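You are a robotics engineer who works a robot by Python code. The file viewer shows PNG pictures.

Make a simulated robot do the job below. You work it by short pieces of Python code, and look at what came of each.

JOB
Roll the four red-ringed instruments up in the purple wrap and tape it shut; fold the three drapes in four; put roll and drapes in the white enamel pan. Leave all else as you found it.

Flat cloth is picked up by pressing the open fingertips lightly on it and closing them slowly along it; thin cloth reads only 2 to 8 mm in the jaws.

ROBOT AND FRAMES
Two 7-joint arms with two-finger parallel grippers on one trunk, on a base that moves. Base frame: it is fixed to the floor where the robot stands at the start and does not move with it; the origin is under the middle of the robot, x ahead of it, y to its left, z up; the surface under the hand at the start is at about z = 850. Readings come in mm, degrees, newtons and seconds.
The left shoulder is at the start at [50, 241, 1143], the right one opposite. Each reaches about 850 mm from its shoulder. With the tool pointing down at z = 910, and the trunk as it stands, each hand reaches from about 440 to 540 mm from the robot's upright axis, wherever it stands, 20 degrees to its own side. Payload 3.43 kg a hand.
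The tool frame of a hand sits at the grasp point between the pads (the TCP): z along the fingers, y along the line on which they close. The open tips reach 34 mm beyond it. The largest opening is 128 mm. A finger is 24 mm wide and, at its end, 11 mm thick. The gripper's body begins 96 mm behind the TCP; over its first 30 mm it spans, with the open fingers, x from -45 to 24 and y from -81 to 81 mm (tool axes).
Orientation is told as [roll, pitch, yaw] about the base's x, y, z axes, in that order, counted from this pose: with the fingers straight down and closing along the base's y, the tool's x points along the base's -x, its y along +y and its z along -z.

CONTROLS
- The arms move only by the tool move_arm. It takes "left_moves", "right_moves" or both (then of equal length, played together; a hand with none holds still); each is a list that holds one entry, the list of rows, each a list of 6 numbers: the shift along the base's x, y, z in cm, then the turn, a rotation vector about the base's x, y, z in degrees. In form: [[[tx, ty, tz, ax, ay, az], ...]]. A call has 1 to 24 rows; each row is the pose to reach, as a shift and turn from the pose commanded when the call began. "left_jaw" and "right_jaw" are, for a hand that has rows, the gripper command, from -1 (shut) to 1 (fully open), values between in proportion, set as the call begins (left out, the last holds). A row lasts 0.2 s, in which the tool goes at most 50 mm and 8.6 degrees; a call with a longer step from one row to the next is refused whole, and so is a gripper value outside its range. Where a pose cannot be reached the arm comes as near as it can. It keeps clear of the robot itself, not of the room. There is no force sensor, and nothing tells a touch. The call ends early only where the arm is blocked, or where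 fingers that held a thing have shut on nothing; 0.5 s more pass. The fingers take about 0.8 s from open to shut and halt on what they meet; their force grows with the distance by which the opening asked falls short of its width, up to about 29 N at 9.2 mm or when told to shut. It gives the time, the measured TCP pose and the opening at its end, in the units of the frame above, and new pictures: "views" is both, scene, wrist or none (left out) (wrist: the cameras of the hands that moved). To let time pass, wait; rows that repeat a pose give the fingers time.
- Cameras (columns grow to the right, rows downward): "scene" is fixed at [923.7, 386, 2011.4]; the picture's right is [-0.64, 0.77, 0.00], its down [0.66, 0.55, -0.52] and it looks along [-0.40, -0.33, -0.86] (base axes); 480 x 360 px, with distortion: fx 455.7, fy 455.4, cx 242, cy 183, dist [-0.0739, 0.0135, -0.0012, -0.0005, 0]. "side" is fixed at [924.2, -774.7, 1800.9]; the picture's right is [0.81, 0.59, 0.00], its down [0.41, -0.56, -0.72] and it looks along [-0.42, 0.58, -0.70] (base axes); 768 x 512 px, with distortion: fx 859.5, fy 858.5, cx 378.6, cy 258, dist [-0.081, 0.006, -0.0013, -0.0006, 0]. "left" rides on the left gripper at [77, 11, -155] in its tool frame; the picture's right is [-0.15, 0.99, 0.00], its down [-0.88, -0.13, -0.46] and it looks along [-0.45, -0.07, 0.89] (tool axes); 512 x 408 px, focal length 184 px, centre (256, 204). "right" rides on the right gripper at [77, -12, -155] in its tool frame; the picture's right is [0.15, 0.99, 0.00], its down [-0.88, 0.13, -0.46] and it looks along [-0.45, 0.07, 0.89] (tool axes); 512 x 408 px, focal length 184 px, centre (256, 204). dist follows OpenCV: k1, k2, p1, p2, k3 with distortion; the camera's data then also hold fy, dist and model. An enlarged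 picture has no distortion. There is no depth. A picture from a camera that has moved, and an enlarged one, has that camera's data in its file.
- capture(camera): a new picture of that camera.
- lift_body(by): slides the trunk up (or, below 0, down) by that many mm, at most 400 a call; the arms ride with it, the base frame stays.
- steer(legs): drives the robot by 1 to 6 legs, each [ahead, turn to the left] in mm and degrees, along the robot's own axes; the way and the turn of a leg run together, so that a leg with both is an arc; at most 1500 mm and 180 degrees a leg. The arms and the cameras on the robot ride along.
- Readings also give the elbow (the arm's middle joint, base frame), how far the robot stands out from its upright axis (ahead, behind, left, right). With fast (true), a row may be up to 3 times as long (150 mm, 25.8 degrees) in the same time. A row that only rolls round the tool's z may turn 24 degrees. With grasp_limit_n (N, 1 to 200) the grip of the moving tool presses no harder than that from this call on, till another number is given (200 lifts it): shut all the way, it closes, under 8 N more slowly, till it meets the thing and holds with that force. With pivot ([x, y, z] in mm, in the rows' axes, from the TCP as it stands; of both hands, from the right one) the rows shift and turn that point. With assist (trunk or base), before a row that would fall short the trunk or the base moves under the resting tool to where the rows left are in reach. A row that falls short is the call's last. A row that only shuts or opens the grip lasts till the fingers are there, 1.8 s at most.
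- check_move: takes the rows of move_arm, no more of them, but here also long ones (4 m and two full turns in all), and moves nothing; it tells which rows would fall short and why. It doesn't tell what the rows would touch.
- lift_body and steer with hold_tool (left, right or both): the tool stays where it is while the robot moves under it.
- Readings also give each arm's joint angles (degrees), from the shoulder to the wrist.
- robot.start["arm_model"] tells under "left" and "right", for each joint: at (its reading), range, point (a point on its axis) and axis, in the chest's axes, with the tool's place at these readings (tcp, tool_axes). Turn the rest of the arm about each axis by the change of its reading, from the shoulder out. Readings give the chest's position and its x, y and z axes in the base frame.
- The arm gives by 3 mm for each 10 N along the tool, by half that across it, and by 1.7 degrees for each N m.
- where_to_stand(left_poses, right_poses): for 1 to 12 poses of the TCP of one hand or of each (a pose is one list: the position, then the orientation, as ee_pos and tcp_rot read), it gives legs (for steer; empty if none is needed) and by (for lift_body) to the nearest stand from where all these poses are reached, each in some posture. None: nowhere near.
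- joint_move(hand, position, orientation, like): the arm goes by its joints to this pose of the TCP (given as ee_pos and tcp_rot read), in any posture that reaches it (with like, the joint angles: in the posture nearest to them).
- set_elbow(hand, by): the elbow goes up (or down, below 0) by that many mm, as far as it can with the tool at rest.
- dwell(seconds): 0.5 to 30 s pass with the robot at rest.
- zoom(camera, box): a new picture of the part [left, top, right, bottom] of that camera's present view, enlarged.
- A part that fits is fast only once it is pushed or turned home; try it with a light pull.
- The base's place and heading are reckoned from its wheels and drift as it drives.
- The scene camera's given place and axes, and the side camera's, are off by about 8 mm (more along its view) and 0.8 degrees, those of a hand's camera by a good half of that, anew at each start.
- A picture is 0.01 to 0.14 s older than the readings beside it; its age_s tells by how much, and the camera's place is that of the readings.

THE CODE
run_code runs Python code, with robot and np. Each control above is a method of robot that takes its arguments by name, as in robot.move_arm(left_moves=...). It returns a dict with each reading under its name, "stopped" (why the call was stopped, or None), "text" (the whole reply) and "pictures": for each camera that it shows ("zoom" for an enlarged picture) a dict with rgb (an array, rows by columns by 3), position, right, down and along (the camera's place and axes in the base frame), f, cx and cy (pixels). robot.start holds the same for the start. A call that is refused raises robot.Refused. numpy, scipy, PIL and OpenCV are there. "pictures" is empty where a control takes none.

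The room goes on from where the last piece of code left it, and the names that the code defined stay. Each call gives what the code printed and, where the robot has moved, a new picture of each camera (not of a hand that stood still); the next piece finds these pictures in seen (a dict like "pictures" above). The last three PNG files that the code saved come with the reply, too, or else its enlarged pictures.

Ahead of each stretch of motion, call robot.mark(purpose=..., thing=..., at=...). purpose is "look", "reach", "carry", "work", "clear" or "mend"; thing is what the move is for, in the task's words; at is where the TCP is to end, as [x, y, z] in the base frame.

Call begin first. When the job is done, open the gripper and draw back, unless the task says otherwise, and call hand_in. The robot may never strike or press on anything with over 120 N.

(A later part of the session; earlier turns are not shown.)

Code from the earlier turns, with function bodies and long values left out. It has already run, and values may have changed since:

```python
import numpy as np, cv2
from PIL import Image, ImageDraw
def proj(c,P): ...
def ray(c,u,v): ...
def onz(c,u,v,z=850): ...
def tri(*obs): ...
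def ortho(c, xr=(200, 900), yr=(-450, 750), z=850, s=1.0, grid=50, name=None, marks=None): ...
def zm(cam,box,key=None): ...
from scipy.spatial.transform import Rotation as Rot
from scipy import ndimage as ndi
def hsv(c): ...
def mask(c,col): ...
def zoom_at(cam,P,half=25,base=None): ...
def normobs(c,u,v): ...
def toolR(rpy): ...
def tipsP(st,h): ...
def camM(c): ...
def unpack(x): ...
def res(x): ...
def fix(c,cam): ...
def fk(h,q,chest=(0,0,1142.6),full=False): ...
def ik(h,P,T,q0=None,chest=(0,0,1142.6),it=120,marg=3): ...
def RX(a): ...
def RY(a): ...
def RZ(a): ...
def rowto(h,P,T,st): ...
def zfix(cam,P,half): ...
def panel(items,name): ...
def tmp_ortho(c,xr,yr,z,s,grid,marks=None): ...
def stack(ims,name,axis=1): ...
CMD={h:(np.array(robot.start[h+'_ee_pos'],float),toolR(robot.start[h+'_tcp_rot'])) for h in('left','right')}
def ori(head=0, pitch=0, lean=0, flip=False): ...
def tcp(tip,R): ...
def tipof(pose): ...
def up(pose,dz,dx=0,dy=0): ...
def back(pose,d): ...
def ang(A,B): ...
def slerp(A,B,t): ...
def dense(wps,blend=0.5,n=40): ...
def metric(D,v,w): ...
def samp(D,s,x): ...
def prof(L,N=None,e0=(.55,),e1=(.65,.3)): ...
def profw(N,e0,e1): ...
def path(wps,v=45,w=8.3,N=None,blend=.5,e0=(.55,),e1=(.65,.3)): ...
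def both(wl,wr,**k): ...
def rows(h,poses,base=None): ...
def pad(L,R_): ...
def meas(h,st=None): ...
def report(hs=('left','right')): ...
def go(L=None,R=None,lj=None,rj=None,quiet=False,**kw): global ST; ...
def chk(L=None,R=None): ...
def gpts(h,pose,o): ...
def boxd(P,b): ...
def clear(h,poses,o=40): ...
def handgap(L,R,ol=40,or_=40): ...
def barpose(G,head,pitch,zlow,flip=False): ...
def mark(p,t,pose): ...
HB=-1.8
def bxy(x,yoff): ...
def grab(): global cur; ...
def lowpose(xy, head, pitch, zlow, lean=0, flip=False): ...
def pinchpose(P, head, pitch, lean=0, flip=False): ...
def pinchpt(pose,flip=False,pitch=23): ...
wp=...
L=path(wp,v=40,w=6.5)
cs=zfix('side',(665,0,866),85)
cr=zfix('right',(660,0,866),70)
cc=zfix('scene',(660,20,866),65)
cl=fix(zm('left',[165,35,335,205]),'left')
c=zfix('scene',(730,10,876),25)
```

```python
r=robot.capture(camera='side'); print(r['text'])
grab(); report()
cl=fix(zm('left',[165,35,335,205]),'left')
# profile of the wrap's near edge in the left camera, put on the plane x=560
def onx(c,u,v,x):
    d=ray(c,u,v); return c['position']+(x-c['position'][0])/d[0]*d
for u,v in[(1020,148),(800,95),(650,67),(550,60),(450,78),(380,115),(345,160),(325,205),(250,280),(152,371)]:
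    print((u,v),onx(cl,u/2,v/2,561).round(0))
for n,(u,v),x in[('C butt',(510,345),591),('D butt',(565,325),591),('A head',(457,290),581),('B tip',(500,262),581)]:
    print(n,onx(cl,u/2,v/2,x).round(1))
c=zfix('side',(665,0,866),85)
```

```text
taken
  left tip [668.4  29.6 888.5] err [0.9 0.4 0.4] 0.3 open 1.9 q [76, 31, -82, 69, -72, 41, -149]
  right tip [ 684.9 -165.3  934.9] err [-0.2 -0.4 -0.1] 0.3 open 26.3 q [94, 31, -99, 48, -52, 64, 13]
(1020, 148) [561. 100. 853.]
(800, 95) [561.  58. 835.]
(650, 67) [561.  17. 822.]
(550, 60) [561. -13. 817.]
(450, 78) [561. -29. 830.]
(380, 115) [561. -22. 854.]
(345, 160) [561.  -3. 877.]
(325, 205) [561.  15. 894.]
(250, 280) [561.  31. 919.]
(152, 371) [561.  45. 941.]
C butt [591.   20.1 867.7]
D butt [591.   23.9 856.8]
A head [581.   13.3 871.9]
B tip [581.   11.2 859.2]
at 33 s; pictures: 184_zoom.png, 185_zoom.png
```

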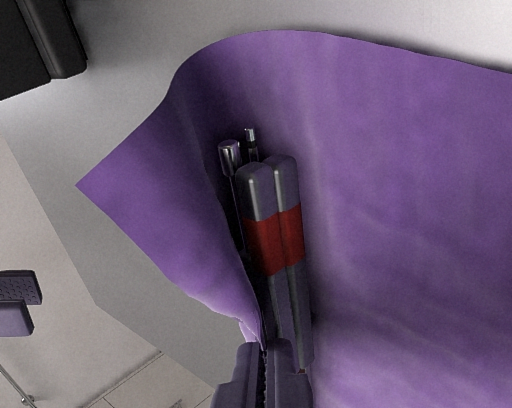

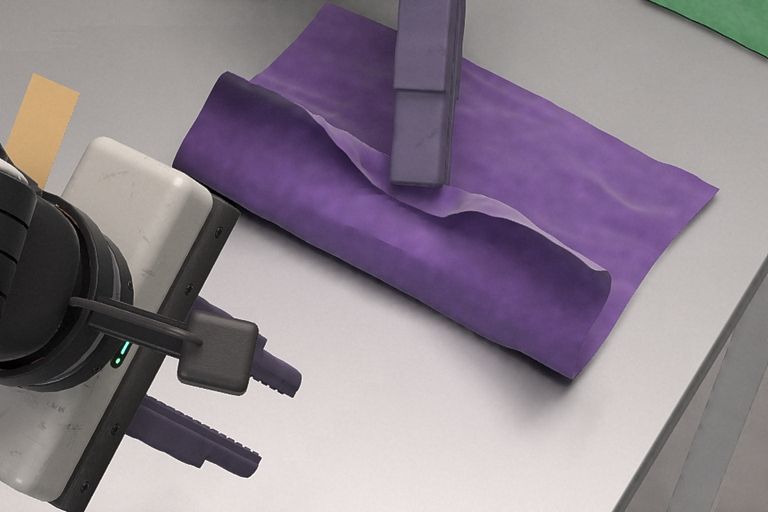

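```python
def gpts(h,pose,o):
    def box(x,y,z,n=(3,5,3)): return np.array(np.meshgrid(np.linspace(*x,n[0]),np.linspace(*y,n[1]),np.linspace(*z,n[2]))).reshape(3,-1).T
    cy=11 if h=='left' else -12
    parts={'fing':np.vstack([box((-12,12),(s*o/2,s*(o/2+11)),(0,34),(4,3,6)) for s in(-1,1)]+[box((-12,12),(s*o/2,s*(o/2+16)),(-96,0),(4,3,14)) for s in(-1,1)]),
     'body':np.vstack([box((-25,25),(-78,78),(-150,-96),(6,16,7)),box((-46,-24),(-24,24),(-150,-96),(3,6,6))]),'cam':box((35,99),(cy-20,cy+20),(-180,-135),(7,5,5)),
     'wrist':np.array([[r*np.cos(a),r*np.sin(a),z] for a in np.linspace(0,6.28,24) for z,r in [(z,42) for z in np.linspace(-190,-150,5)]+[(z,52) for z in np.linspace(-290,-195,9)]])}
    return {k:v@pose[1].T+pose[0] for k,v in parts.items()}
ZT=850.3
pRp=tcp((714,12.5,883.3),ori(HB,21,-18,True))
print('lowest',gpts('right',pRp,0)['fing'][np.argmin(gpts('right',pRp,0)['fing'][:,2])])
R=path([CMD['right'],tcp((712,-45,892),ori(HB,21,-28,True)),up(pRp,7,0,-8),pRp],v=35,e1=(.5,.25))
chk(None,R); clear('right',R,0); handgap([CMD['left']],R,2,0)
for pit,xg in((35,646),(32,646),(38,648)):
    pG=lowpose((xg,13),HB,pit,853.5)
    handgap([pG,up(pG,45),back(pG,50)],[pRp],46,0); clear('left',[pG],46)
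```

```text
lowest [702.51569719   3.72367984 875.81087498]
chk 8 every row is in reach
right clear {'fing-table': (25.5, 7)}
handgap (np.float64(17.7), 7, 'fing', 'fing')
handgap (np.float64(3.9), 1, 'body', 'body')
left clear {'fing-table': (3.2, 0), 'body-tape': (20.2, 0)}
handgap (np.float64(2.3), 1, 'body', 'wrist')
left clear {'fing-table': (3.2, 0), 'body-tape': (20.7, 0)}
handgap (np.float64(6.5), 1, 'body', 'body')
left clear {'fing-table': (3.2, 0), 'body-tape': (20.2, 0)}
at 33 s; pictures: scene, side
```

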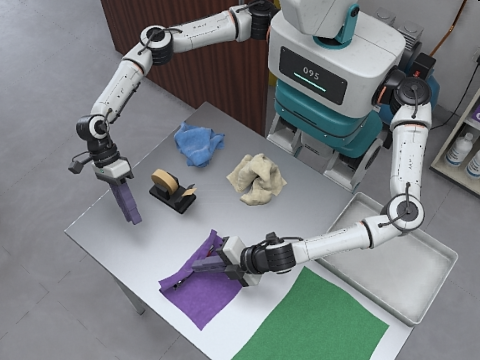

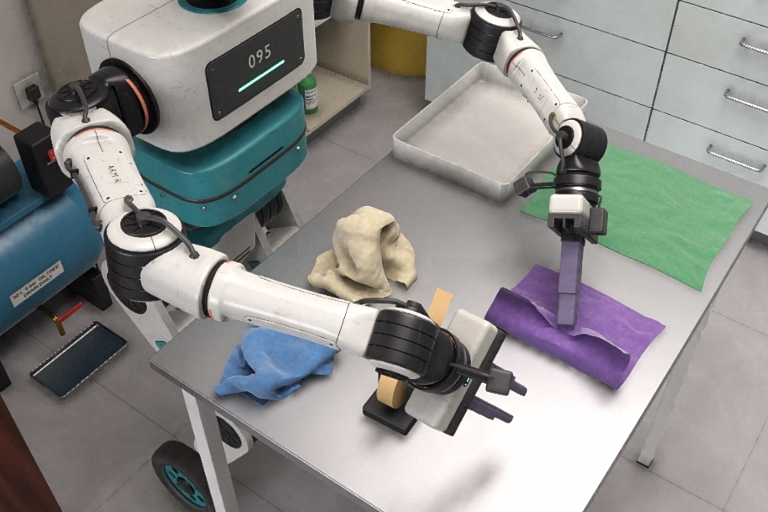

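```python
pRp=tcp((720,16,884.6),ori(HB,21,-24,True))
F=gpts('right',pRp,0)['fing']; print('lowest',F[np.argmin(F[:,2])])
R=path([CMD['right'],tcp((718,-45,893),ori(HB,21,-30,True)),up(pRp,7,0,-8),pRp],v=35,e1=(.5,.25))
pG=lowpose((642,14),HB,37,853.5)
handgap([pG,up(pG,25,-10),back(pG,50)],[pRp],46,0)
mark('work','hold the flap of the wrap down on the instruments',pRp)
go(None,R,rj=0)
grab()
def look(P,hs=85,hr=70,hl=None,hc=50):
    ims=[zfix('side',P,hs)['rgb']]
    ims2=[zfix('scene',P,hc)['rgb']]
    if hr: ims2.append(zfix('right',P,hr)['rgb'])
    if hl: ims2.append(zfix('left',P,hl)['rgb'])
    Image.fromarray(ims[0]).save('a.png'); stack(ims2,'b.png')
look((665,14,875),85,75,90,55)
```

```text
lowest [708.54185786   8.05612561 876.19727198]
handgap (np.float64(19.0), 0, 'body', 'body')
t 34.7 rows 8 chest z 1141.9
  right tip [720.1  16.  885.1] err [ 0.1 -0.1  0.5] 0.1 open 0.0 q [94, 1, -112, 36, -62, 50, 36]
at 35 s; pictures: scene, right, side, a.png, b.png
```

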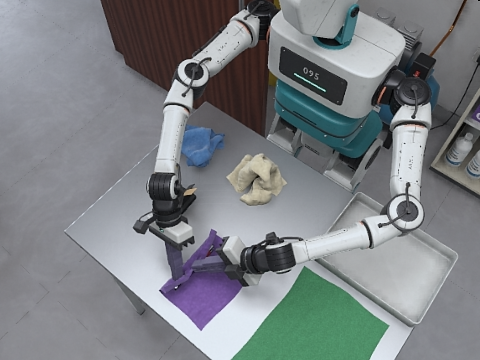

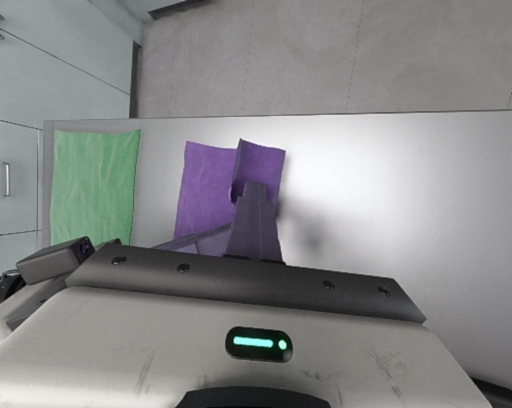

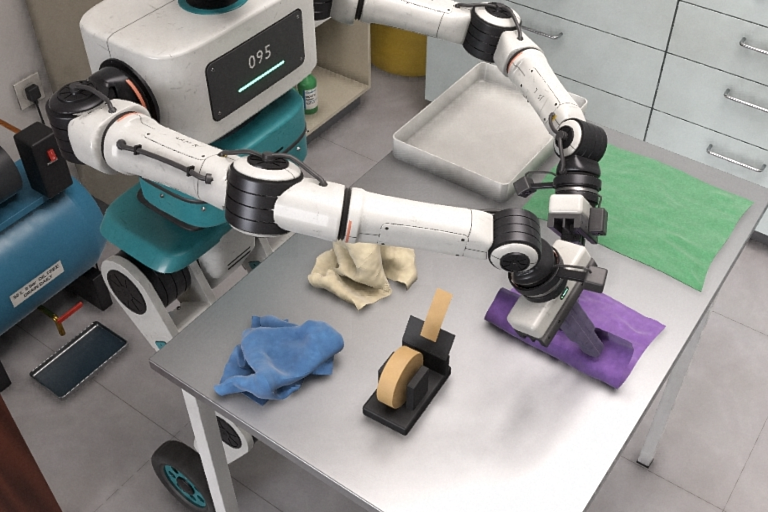

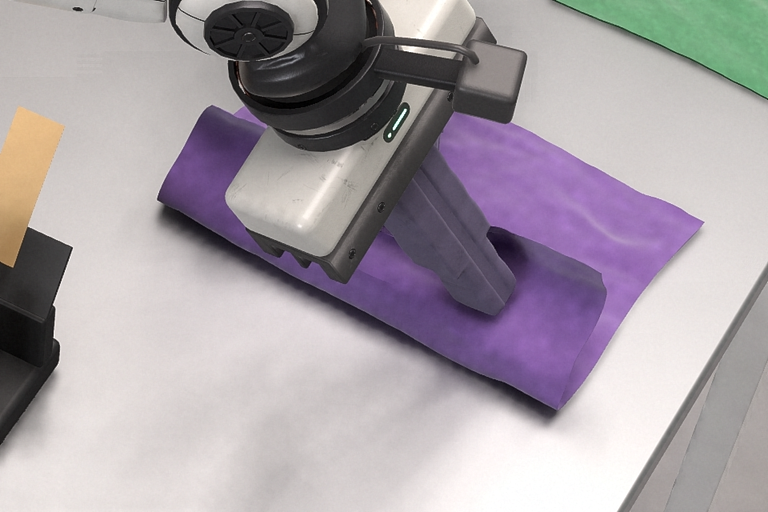

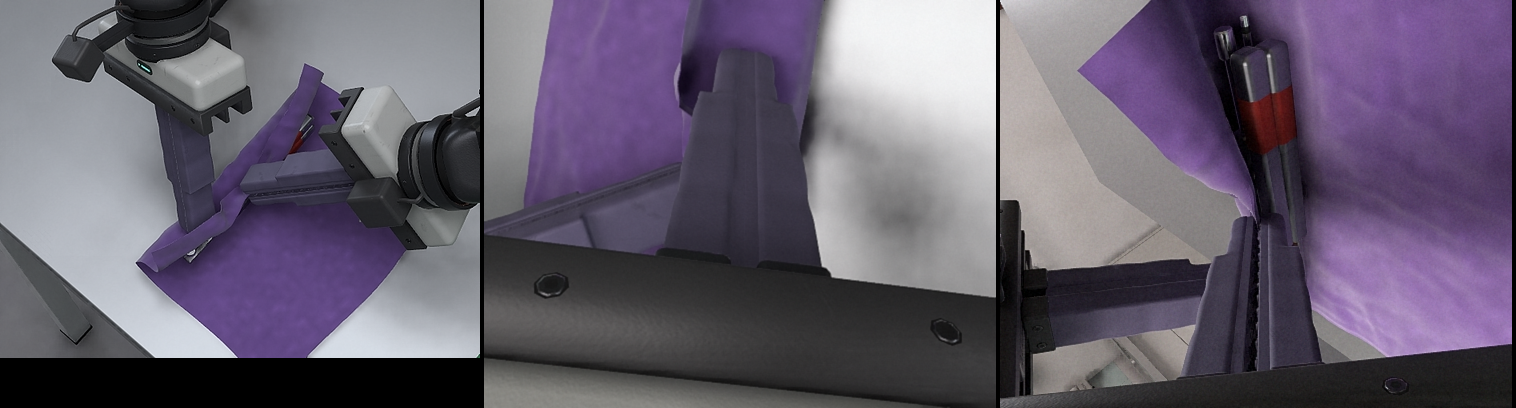

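```python
mark('clear','hem of the wrap',back(CMD['left'],40))
go(lj=12,quiet=True)
p0=CMD['left']
pPre=back(pG,95)
L=path([p0,back(p0,45),(np.array([585,55,975.]),ori(HB,33,18)),pPre],v=40)
handgap(L,[CMD['right']],46,0); clear('left',L,46); chk(L,None)
mark('reach','bundle of instruments in the wrap',pPre)
go(L,None,lj=46)
grab(); look((665,14,875),85,75,90,55)
```

```text
handgap (np.float64(22.3), 0, 'fing', 'fing')
left clear {'fing-table': (21.7, 0)}
chk 9 every row is in reach
t 38.4 rows 9 chest z 1142.3
  left tip [593.1  15.5 937.1] err [0.2 0.  0.5] 0.2 open 45.9 q [104, 15, -105, 96, -116, 72, -94]
at 38 s; pictures: scene, left, side, a.png, b.png
```

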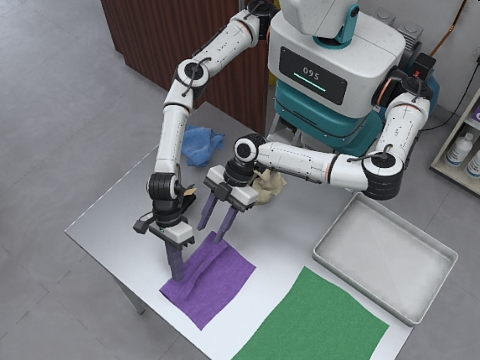

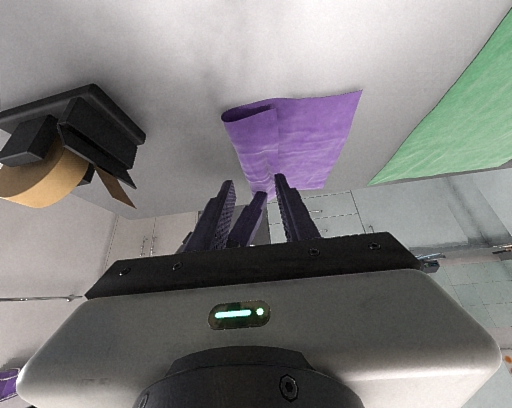

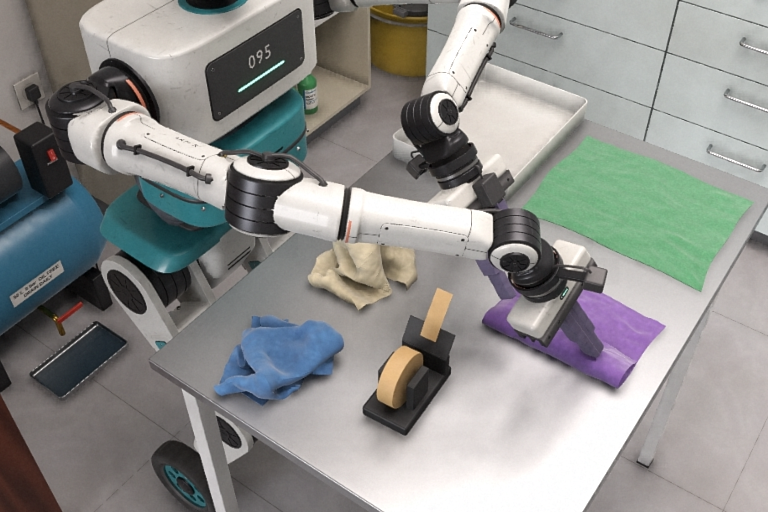

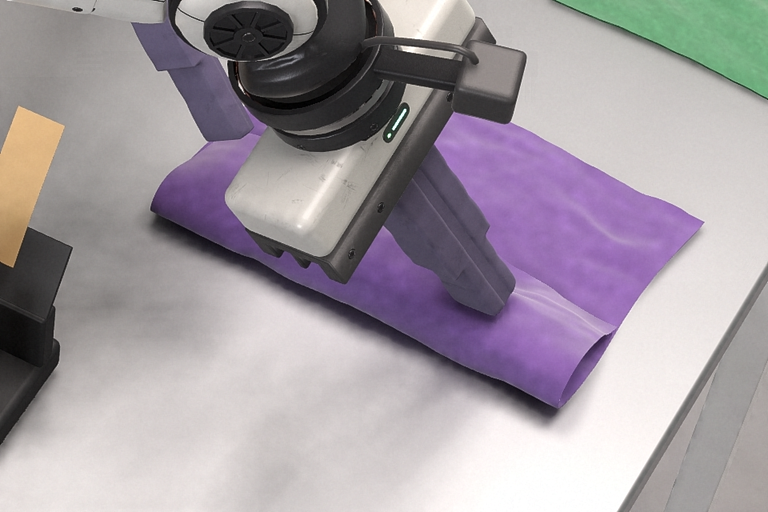

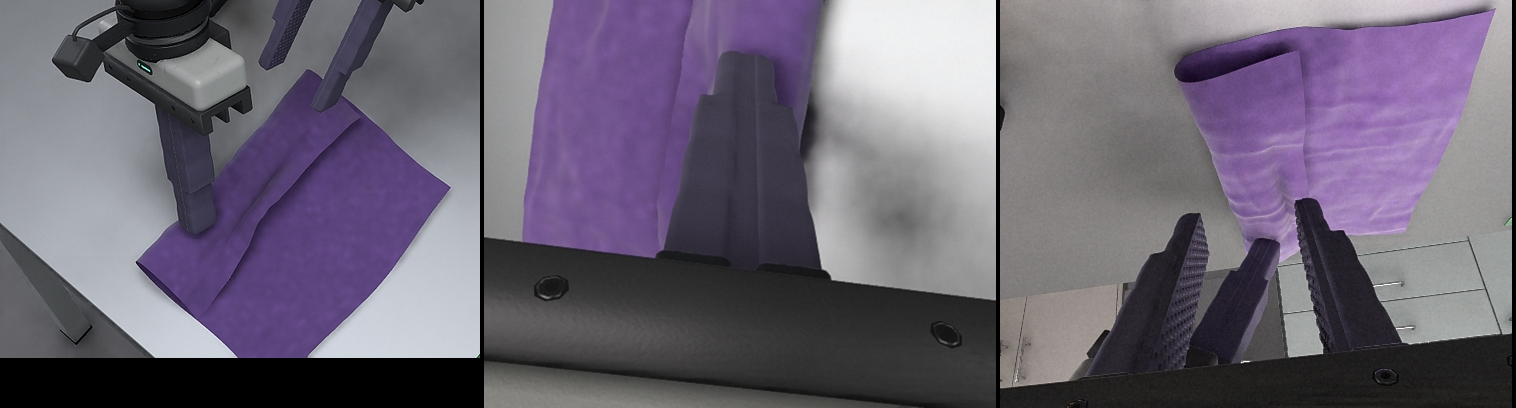

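```python
cs=zfix('side',(665,14,875),85); cc=zfix('scene',(665,14,875),55); cl=zfix('left',(600,14,865),50)
Image.fromarray(cl['rgb']).resize((1024,816),Image.LANCZOS).save('a.png')
stack([tmp_ortho(c,(540,790),(-60,170),868,2.5,20) for c in(cc,zfix('left',(665,14,875),90))],'pair.png')
print('far flap corner',tri((cs,615,331),(cc,205,312)))
print('near flap corner',tri((zfix('left',(665,14,875),90),301,51),(cc,361,116)))
```

```text
far flap corner (array([765.8,  57.8, 850.9]), array([4.2, 4.2]))
near flap corner (array([557.5,  51.7, 862.8]), array([0.6, 0.6]))
at 38 s; pictures: a.png, _t.png, pair.png
```

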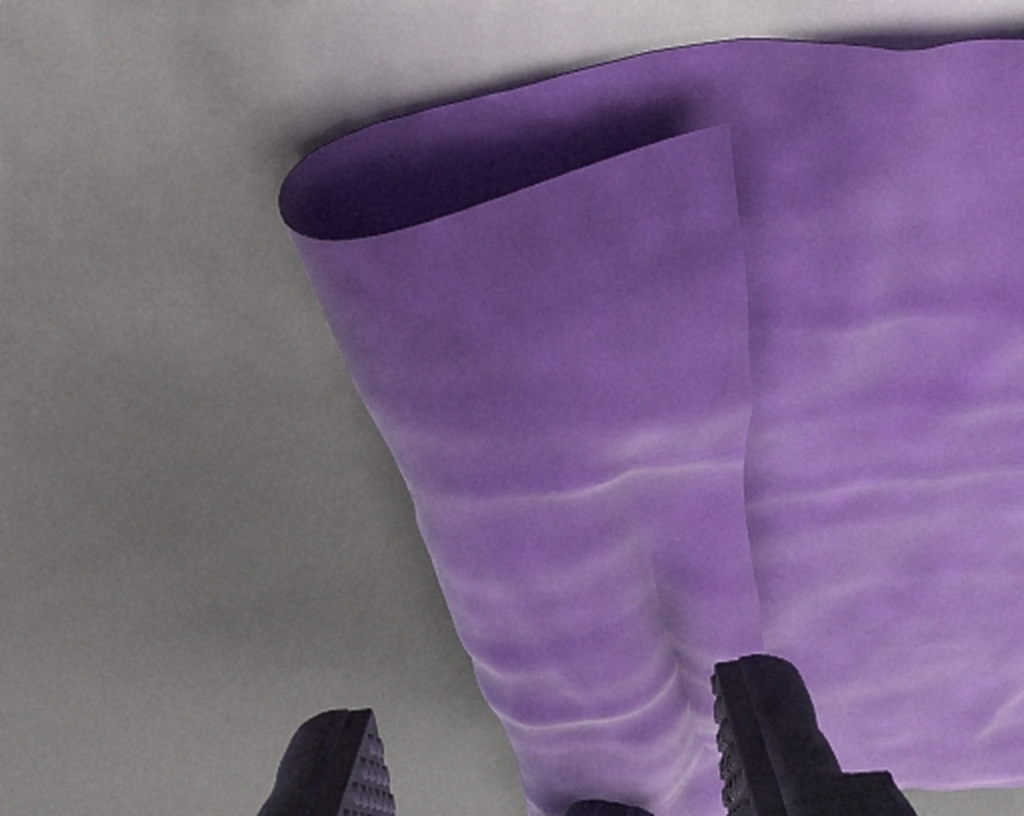

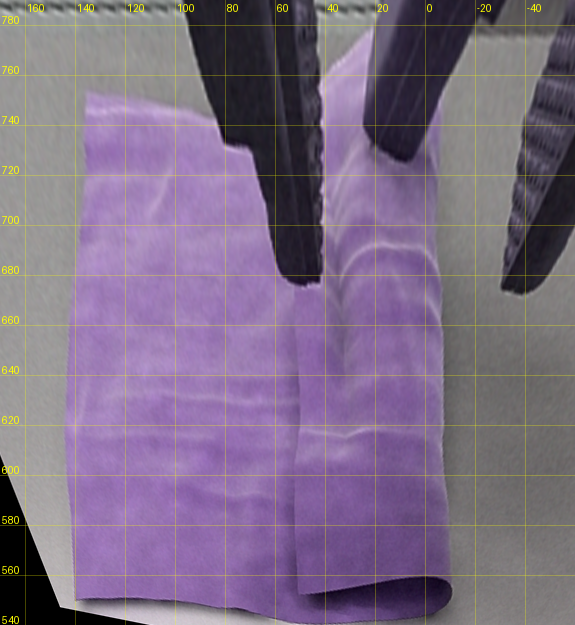

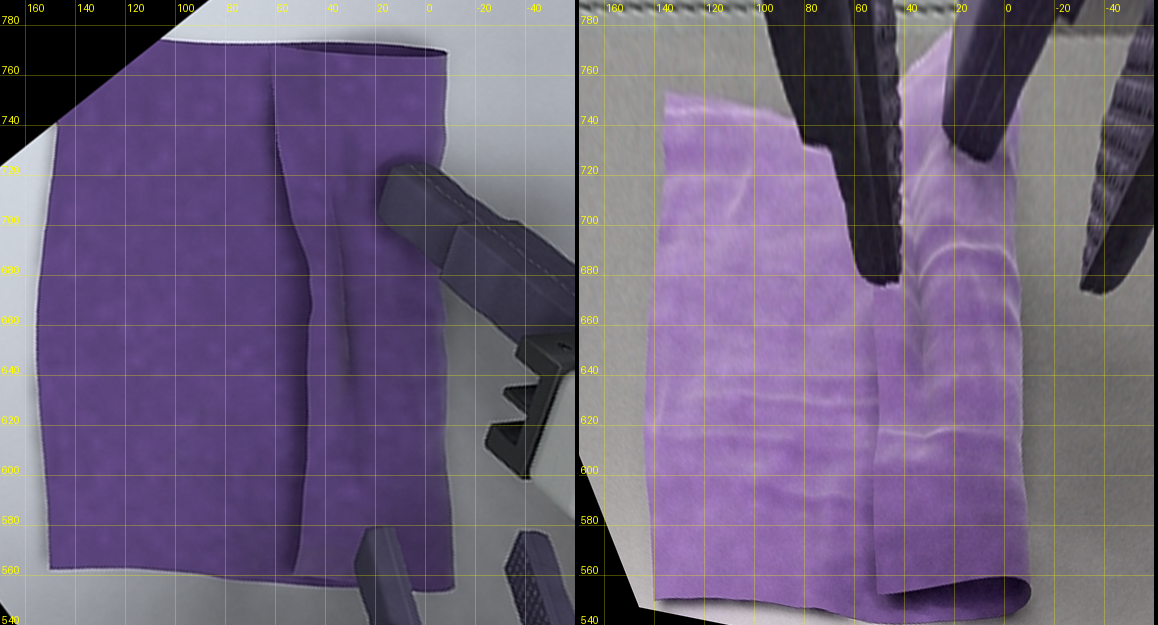

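```python
PI=20
g0=lowpose((657,10.5),HB,PI,880); g1=lowpose((657,8.3),HB,PI,853.3); g2=lowpose((657,13.2),HB,PI,859.5)
Lm=path([CMD['left'],lowpose((652,12),HB,PI+3,905),g0,g1],v=35,e1=(.45,.3))
L=[CMD['left']]*2+Lm+[g1,(g1[0]*.4+g2[0]*.6+np.array([0,1.2,-1.5]),g2[1]),g2]
pRw=tcp((690,-150,935),ori(0,14,-35,True))
R=path([CMD['right'],up(pRp,30,0,-25),pRw],v=45,e0=(.6,))
chk(L,R); clear('left',L,44); clear('right',R,0); handgap(L,R,44,0)
mark('reach','bundle of instruments in the wrap',g2)
go(L,R,lj=43)
grab(); look((655,14,865),70,60,60,45)
```

```text
chk 11 every row is in reach
left clear {'fing-table': (3.0, 7)}
right clear {}
handgap (np.float64(58.7), 0, 'fing', 'body')
t 41.0 rows 11 chest z 1142.3
  left tip [667.   12.6 863.9] err [ 0.6 -0.4  0.3] 0.2 open 42.9 q [92, 0, -101, 49, -96, 70, -130]
  right tip [ 690.2 -149.7  935.3] err [0.2 0.3 0.4] 0.2 open 0.0 q [95, 28, -100, 46, -51, 64, 14]
at 41 s; pictures: scene, right, left, side, a.png, b.png
```

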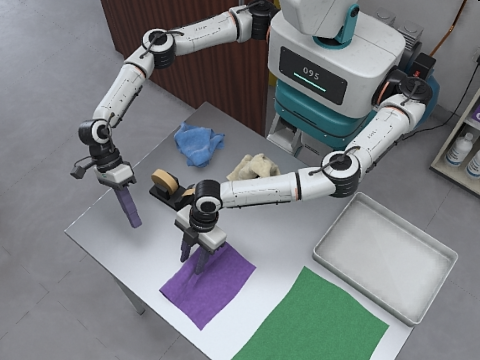

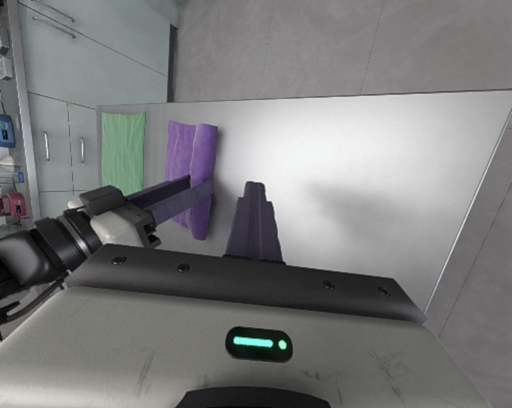

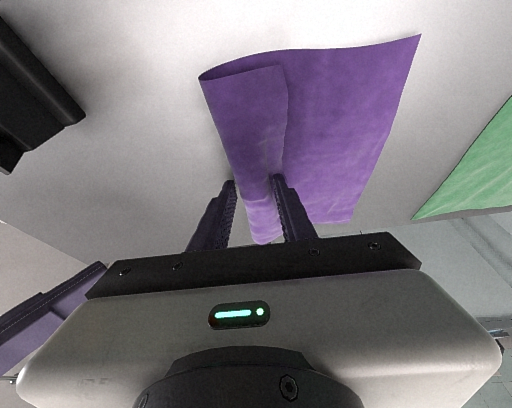

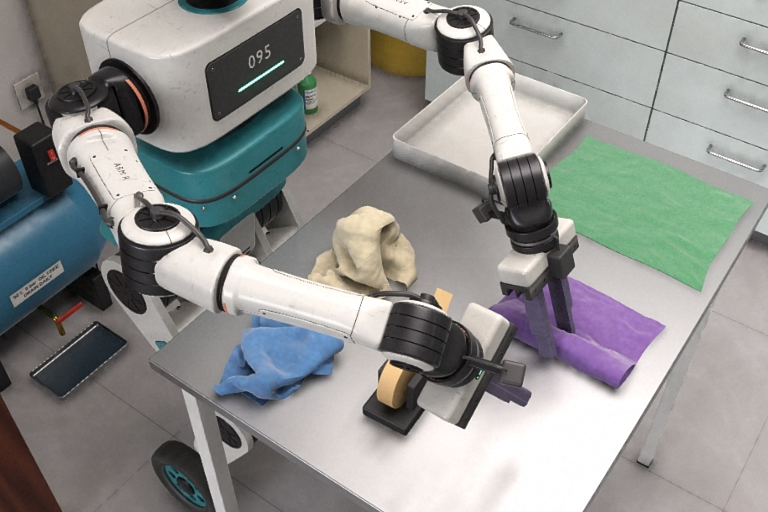

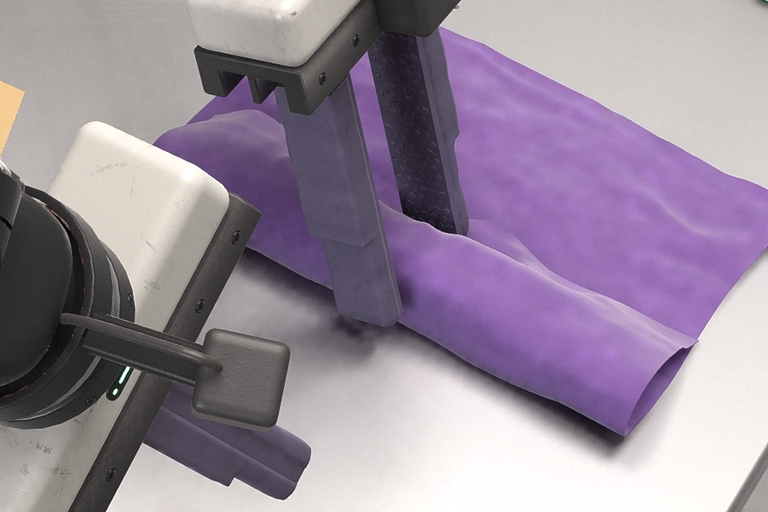

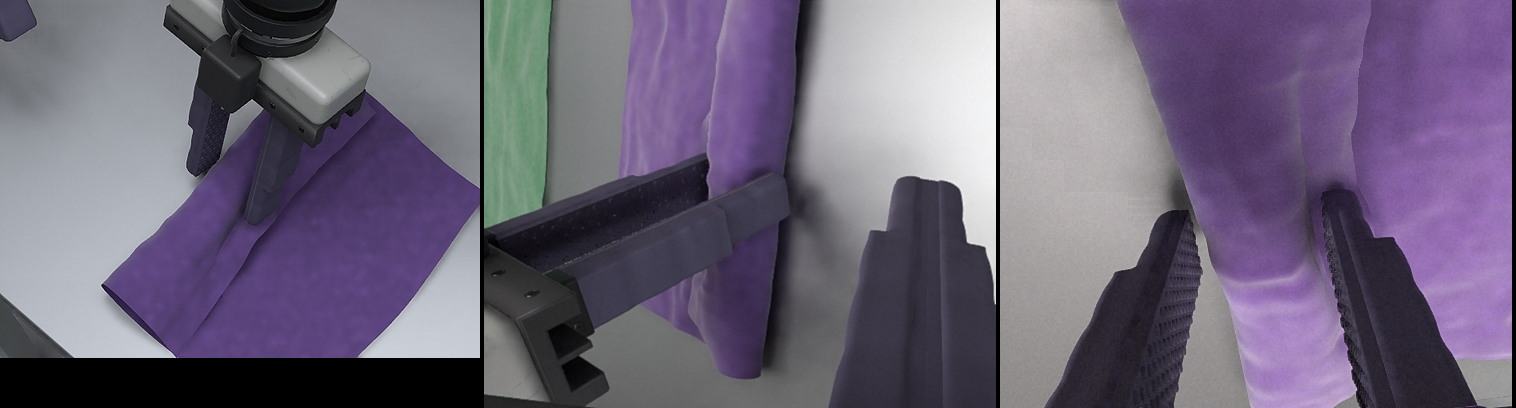

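```python
g3=lowpose((657,13.6),HB,PI,856.3)
mark('work','grip the bundle in the wrap',g3)
go([g3],None,lj=0,grasp_limit_n=20)
grab(); look((655,14,865),70,60,60,45)
```

```text
t 42.3 rows 1 chest z 1142.3
  left tip [666.3  13.2 861.1] err [-0.1 -0.2  0.6] 0.1 open 26.3 q [92, 0, -101, 49, -96, 70, -130]
at 43 s; pictures: scene, left, side, a.png, b.png
```

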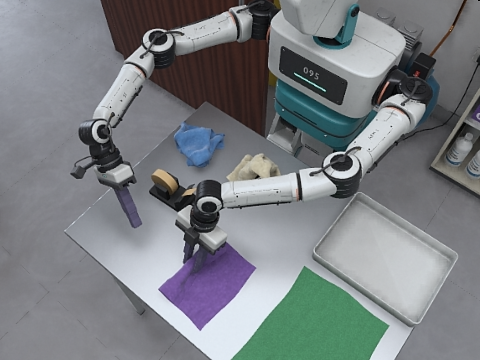

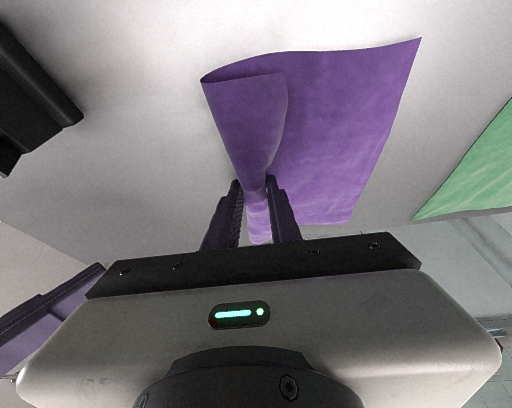

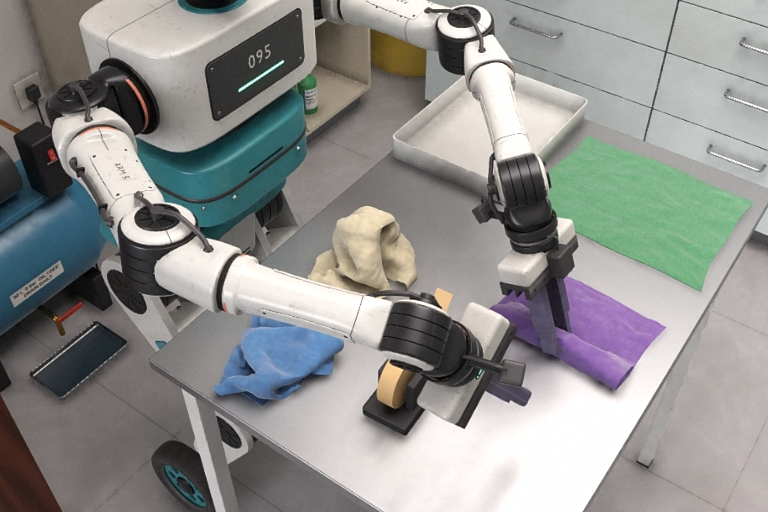

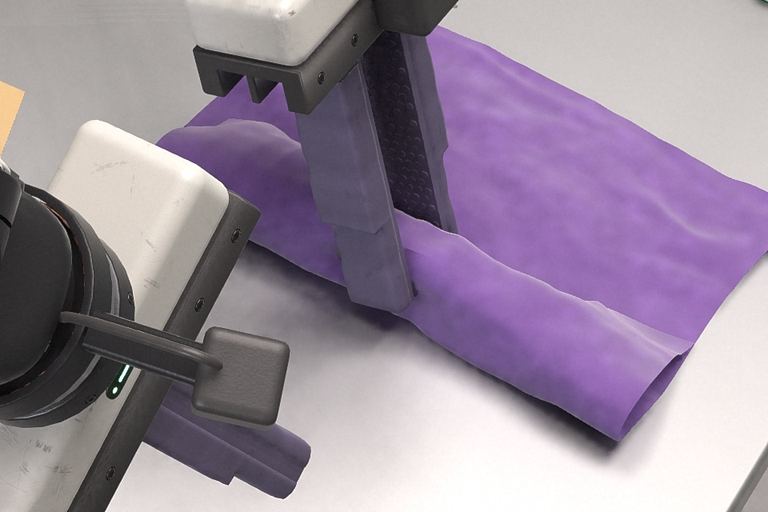

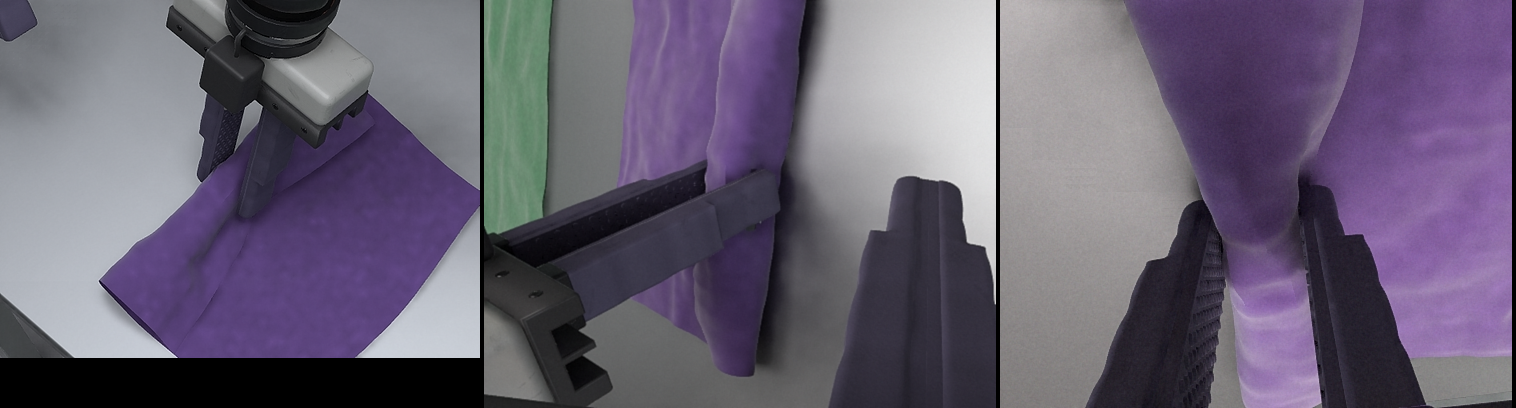

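```python
AX=np.array([np.cos(np.radians(HB)),np.sin(np.radians(HB)),0]); AY=np.array([-AX[1],AX[0],0])
def turn(pose,c,deg,lift=0,fwd=0):
    Q=Rot.from_rotvec(-AX*np.radians(deg)).as_matrix()
    return (np.array(c)+Q@(pose[0]-np.array(c))+np.array([0,0,lift])+AY*fwd,Q@pose[1])
c0=(660,13.4,863.6)
L=[turn(g3,c0,*a) for a in[(3,6,0),(9,12,0),(16,17,0),(24,20,1),(32,21.5,3),(40,21,7),(47,19,13),(53,16.5,19),(57,14.5,23),(58.5,14,25)]]
chk(L,None); clear('left',L,26); F=gpts('left',L[-1],26)['fing']; print(F[np.argmin(F[:,2])])
mark('work','roll the instruments up in the wrap',L[-1])
go(L,None)
grab(); look((655,35,865),80,65,90,55)
```

```text
chk 10 every row is in reach
left clear {'fing-table': (2.9, 9), 'body-table': (18.4, 9)}
[656.10360689  44.90884065 853.23229887]
t 45.3 rows 10 chest z 1142.3
  left tip [667.   35.5 876.6] err [-0.  -0.   0.8] 0.4 open 22.9 q [65, 29, -68, 60, -62, 48, -165]
at 45 s; pictures: scene, left, side, a.png, b.png
```

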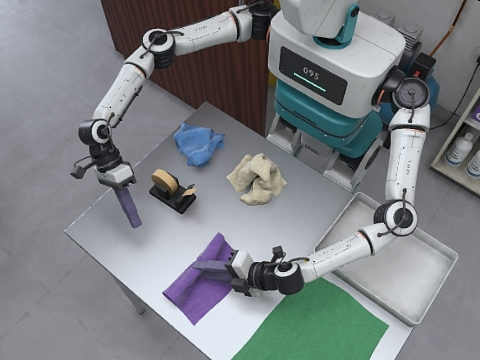

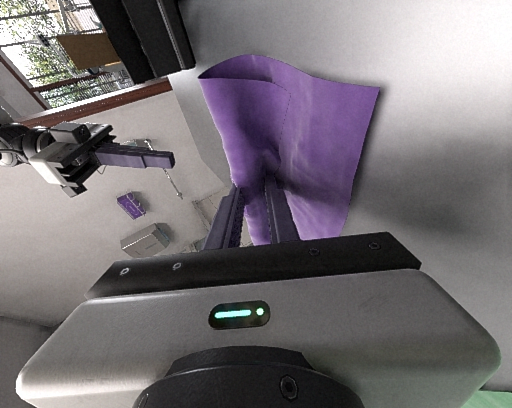

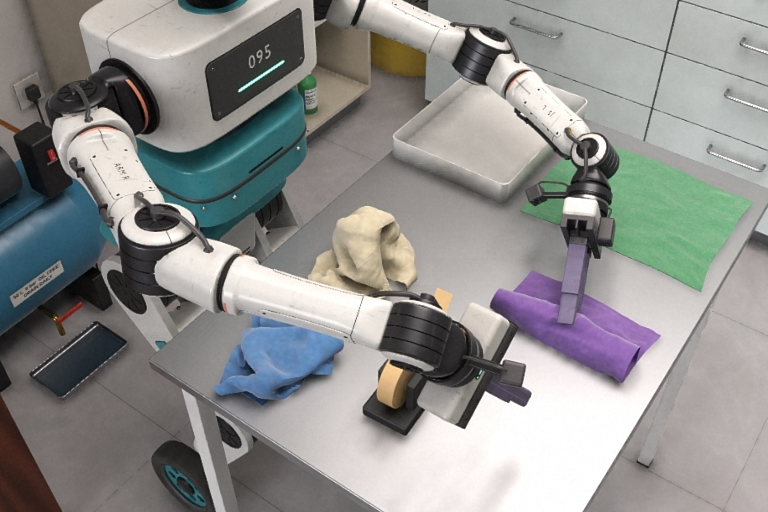

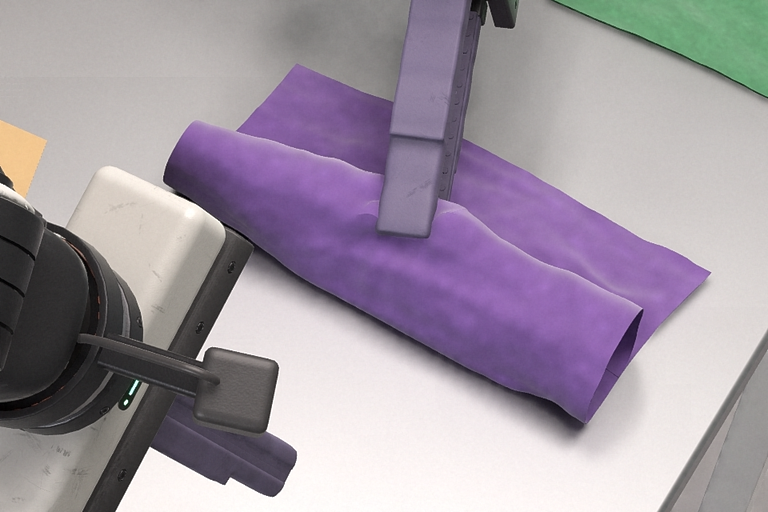

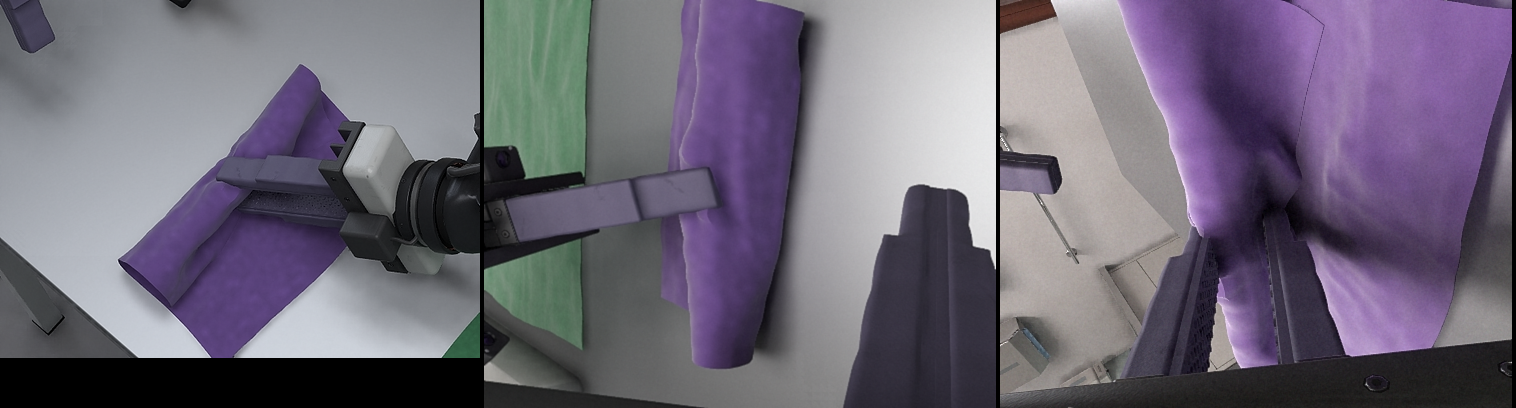

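```python
def gam(im,g=.55): return (255*(im/255.)**g).astype(np.uint8)
cl=fix(zm('left',[185,40,325,200]),'left'); cs=zfix('side',(765,25,868),25); cc=zfix('scene',(665,40,865),60)
stack([gam(np.array(Image.fromarray(cl['rgb']).resize((768,612),Image.LANCZOS))),gam(cs['rgb'])],'a.png')
stack([tmp_ortho(cc,(540,790),(-60,170),852,2.5,20),tmp_ortho(zfix('side',(665,30,865),90),(540,790),(-60,170),860,2.5,20)],'pair.png')
```

```text
at 45 s; pictures: a.png, _t.png, pair.png
```

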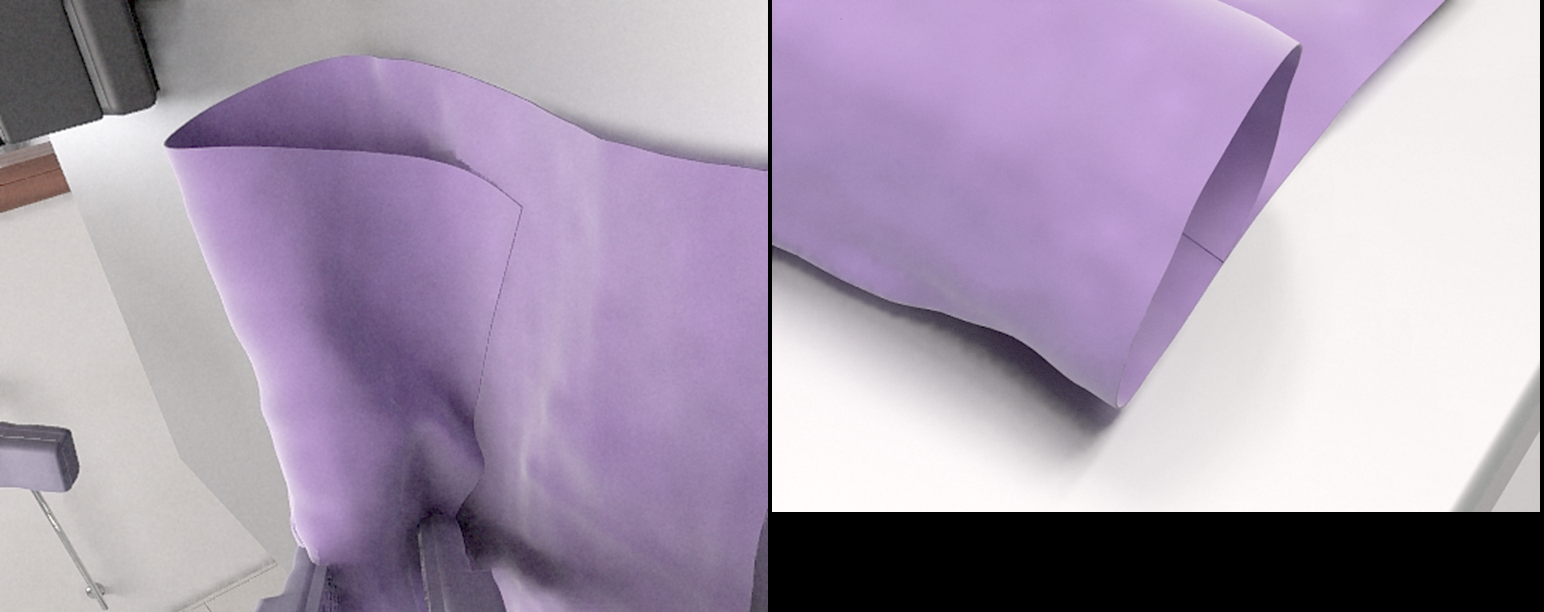

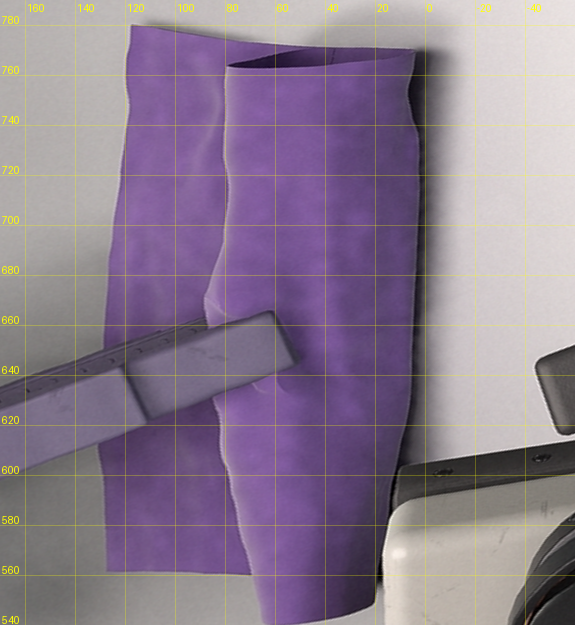

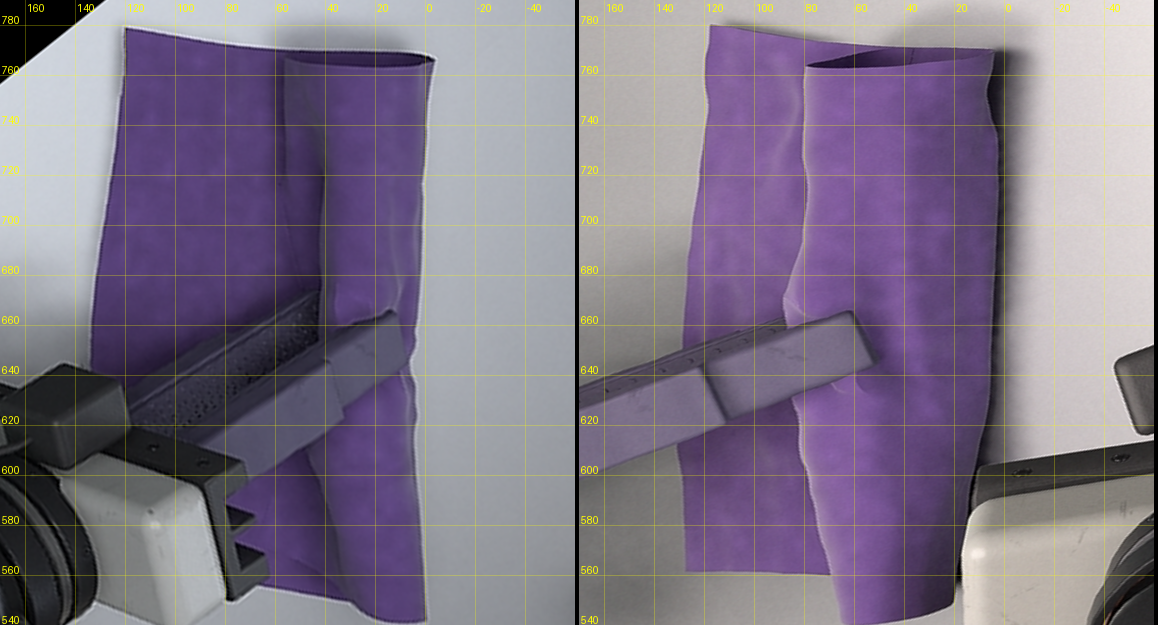

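```python
def enh(im):
    g=im[...,2].astype(float)+im[...,0]; g=ndi.gaussian_filter(g,1.5); b=ndi.gaussian_filter(g,30)
    return np.clip(128+(g-b)*3.0,0,255).astype(np.uint8)[...,None].repeat(3,2)
cs=zfix('side',(680,15,865),60); cr=zfix('right',(665,20,865),62); cc=zfix('scene',(665,25,870),45)
stack([cs['rgb'],enh(cs['rgb'])],'a.png')
r2=np.array(Image.fromarray(cr['rgb']).resize((768,612),Image.LANCZOS)); c2=np.array(Image.fromarray(cc['rgb']).resize((816,612),Image.LANCZOS))
stack([gam(r2,.7),gam(c2,.6)],'b.png')
```

```text
at 45 s; pictures: a.png, b.png
```

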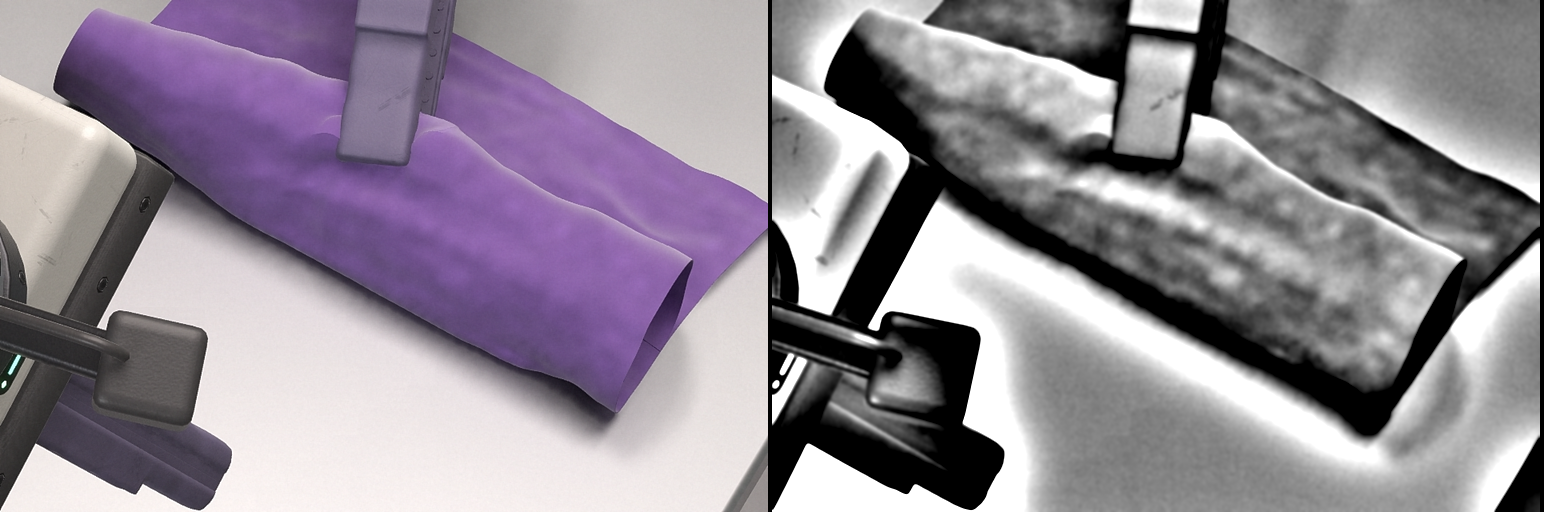

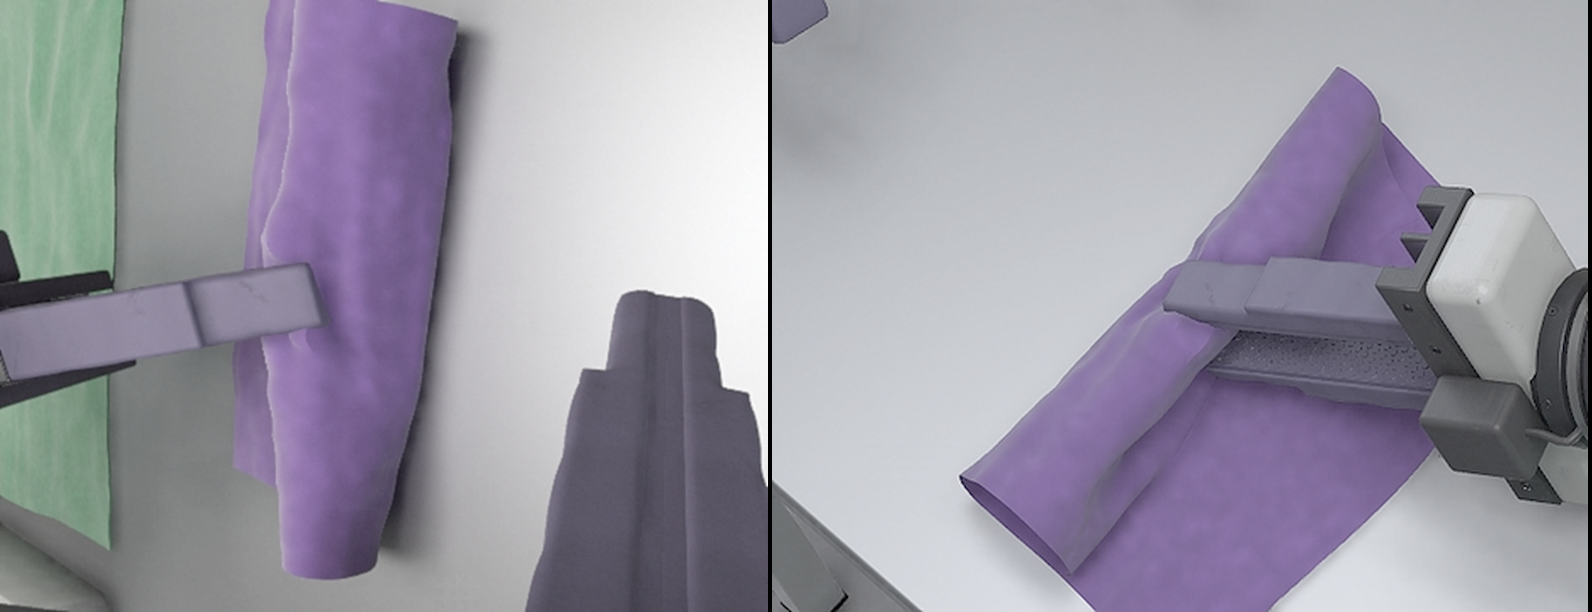

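```python
p0=CMD['left']; piv=(660,44.9,853.2)
L=[turn(p0,piv,*a) for a in[(-4,0.5,0.5),(-11,1.2,1.5),(-18,2.5,2.5),(-22,4,3)]]
mark('work','set the rolled bundle down',L[-1])
go(L,None,quiet=True)
p1=CMD['left']
go([up(p1,2.5,0,-1)],None,lj=36,quiet=True)
grab(); report(['left']); look((655,35,865),80,65,90,55)
```

```text
left tip [667.6  29.7 877.4] err [0.7 0.1 0.1] 0.2 open 35.9 q [81, 26, -85, 65, -79, 50, -144]
at 48 s; pictures: scene, left, side, a.png, b.png
```

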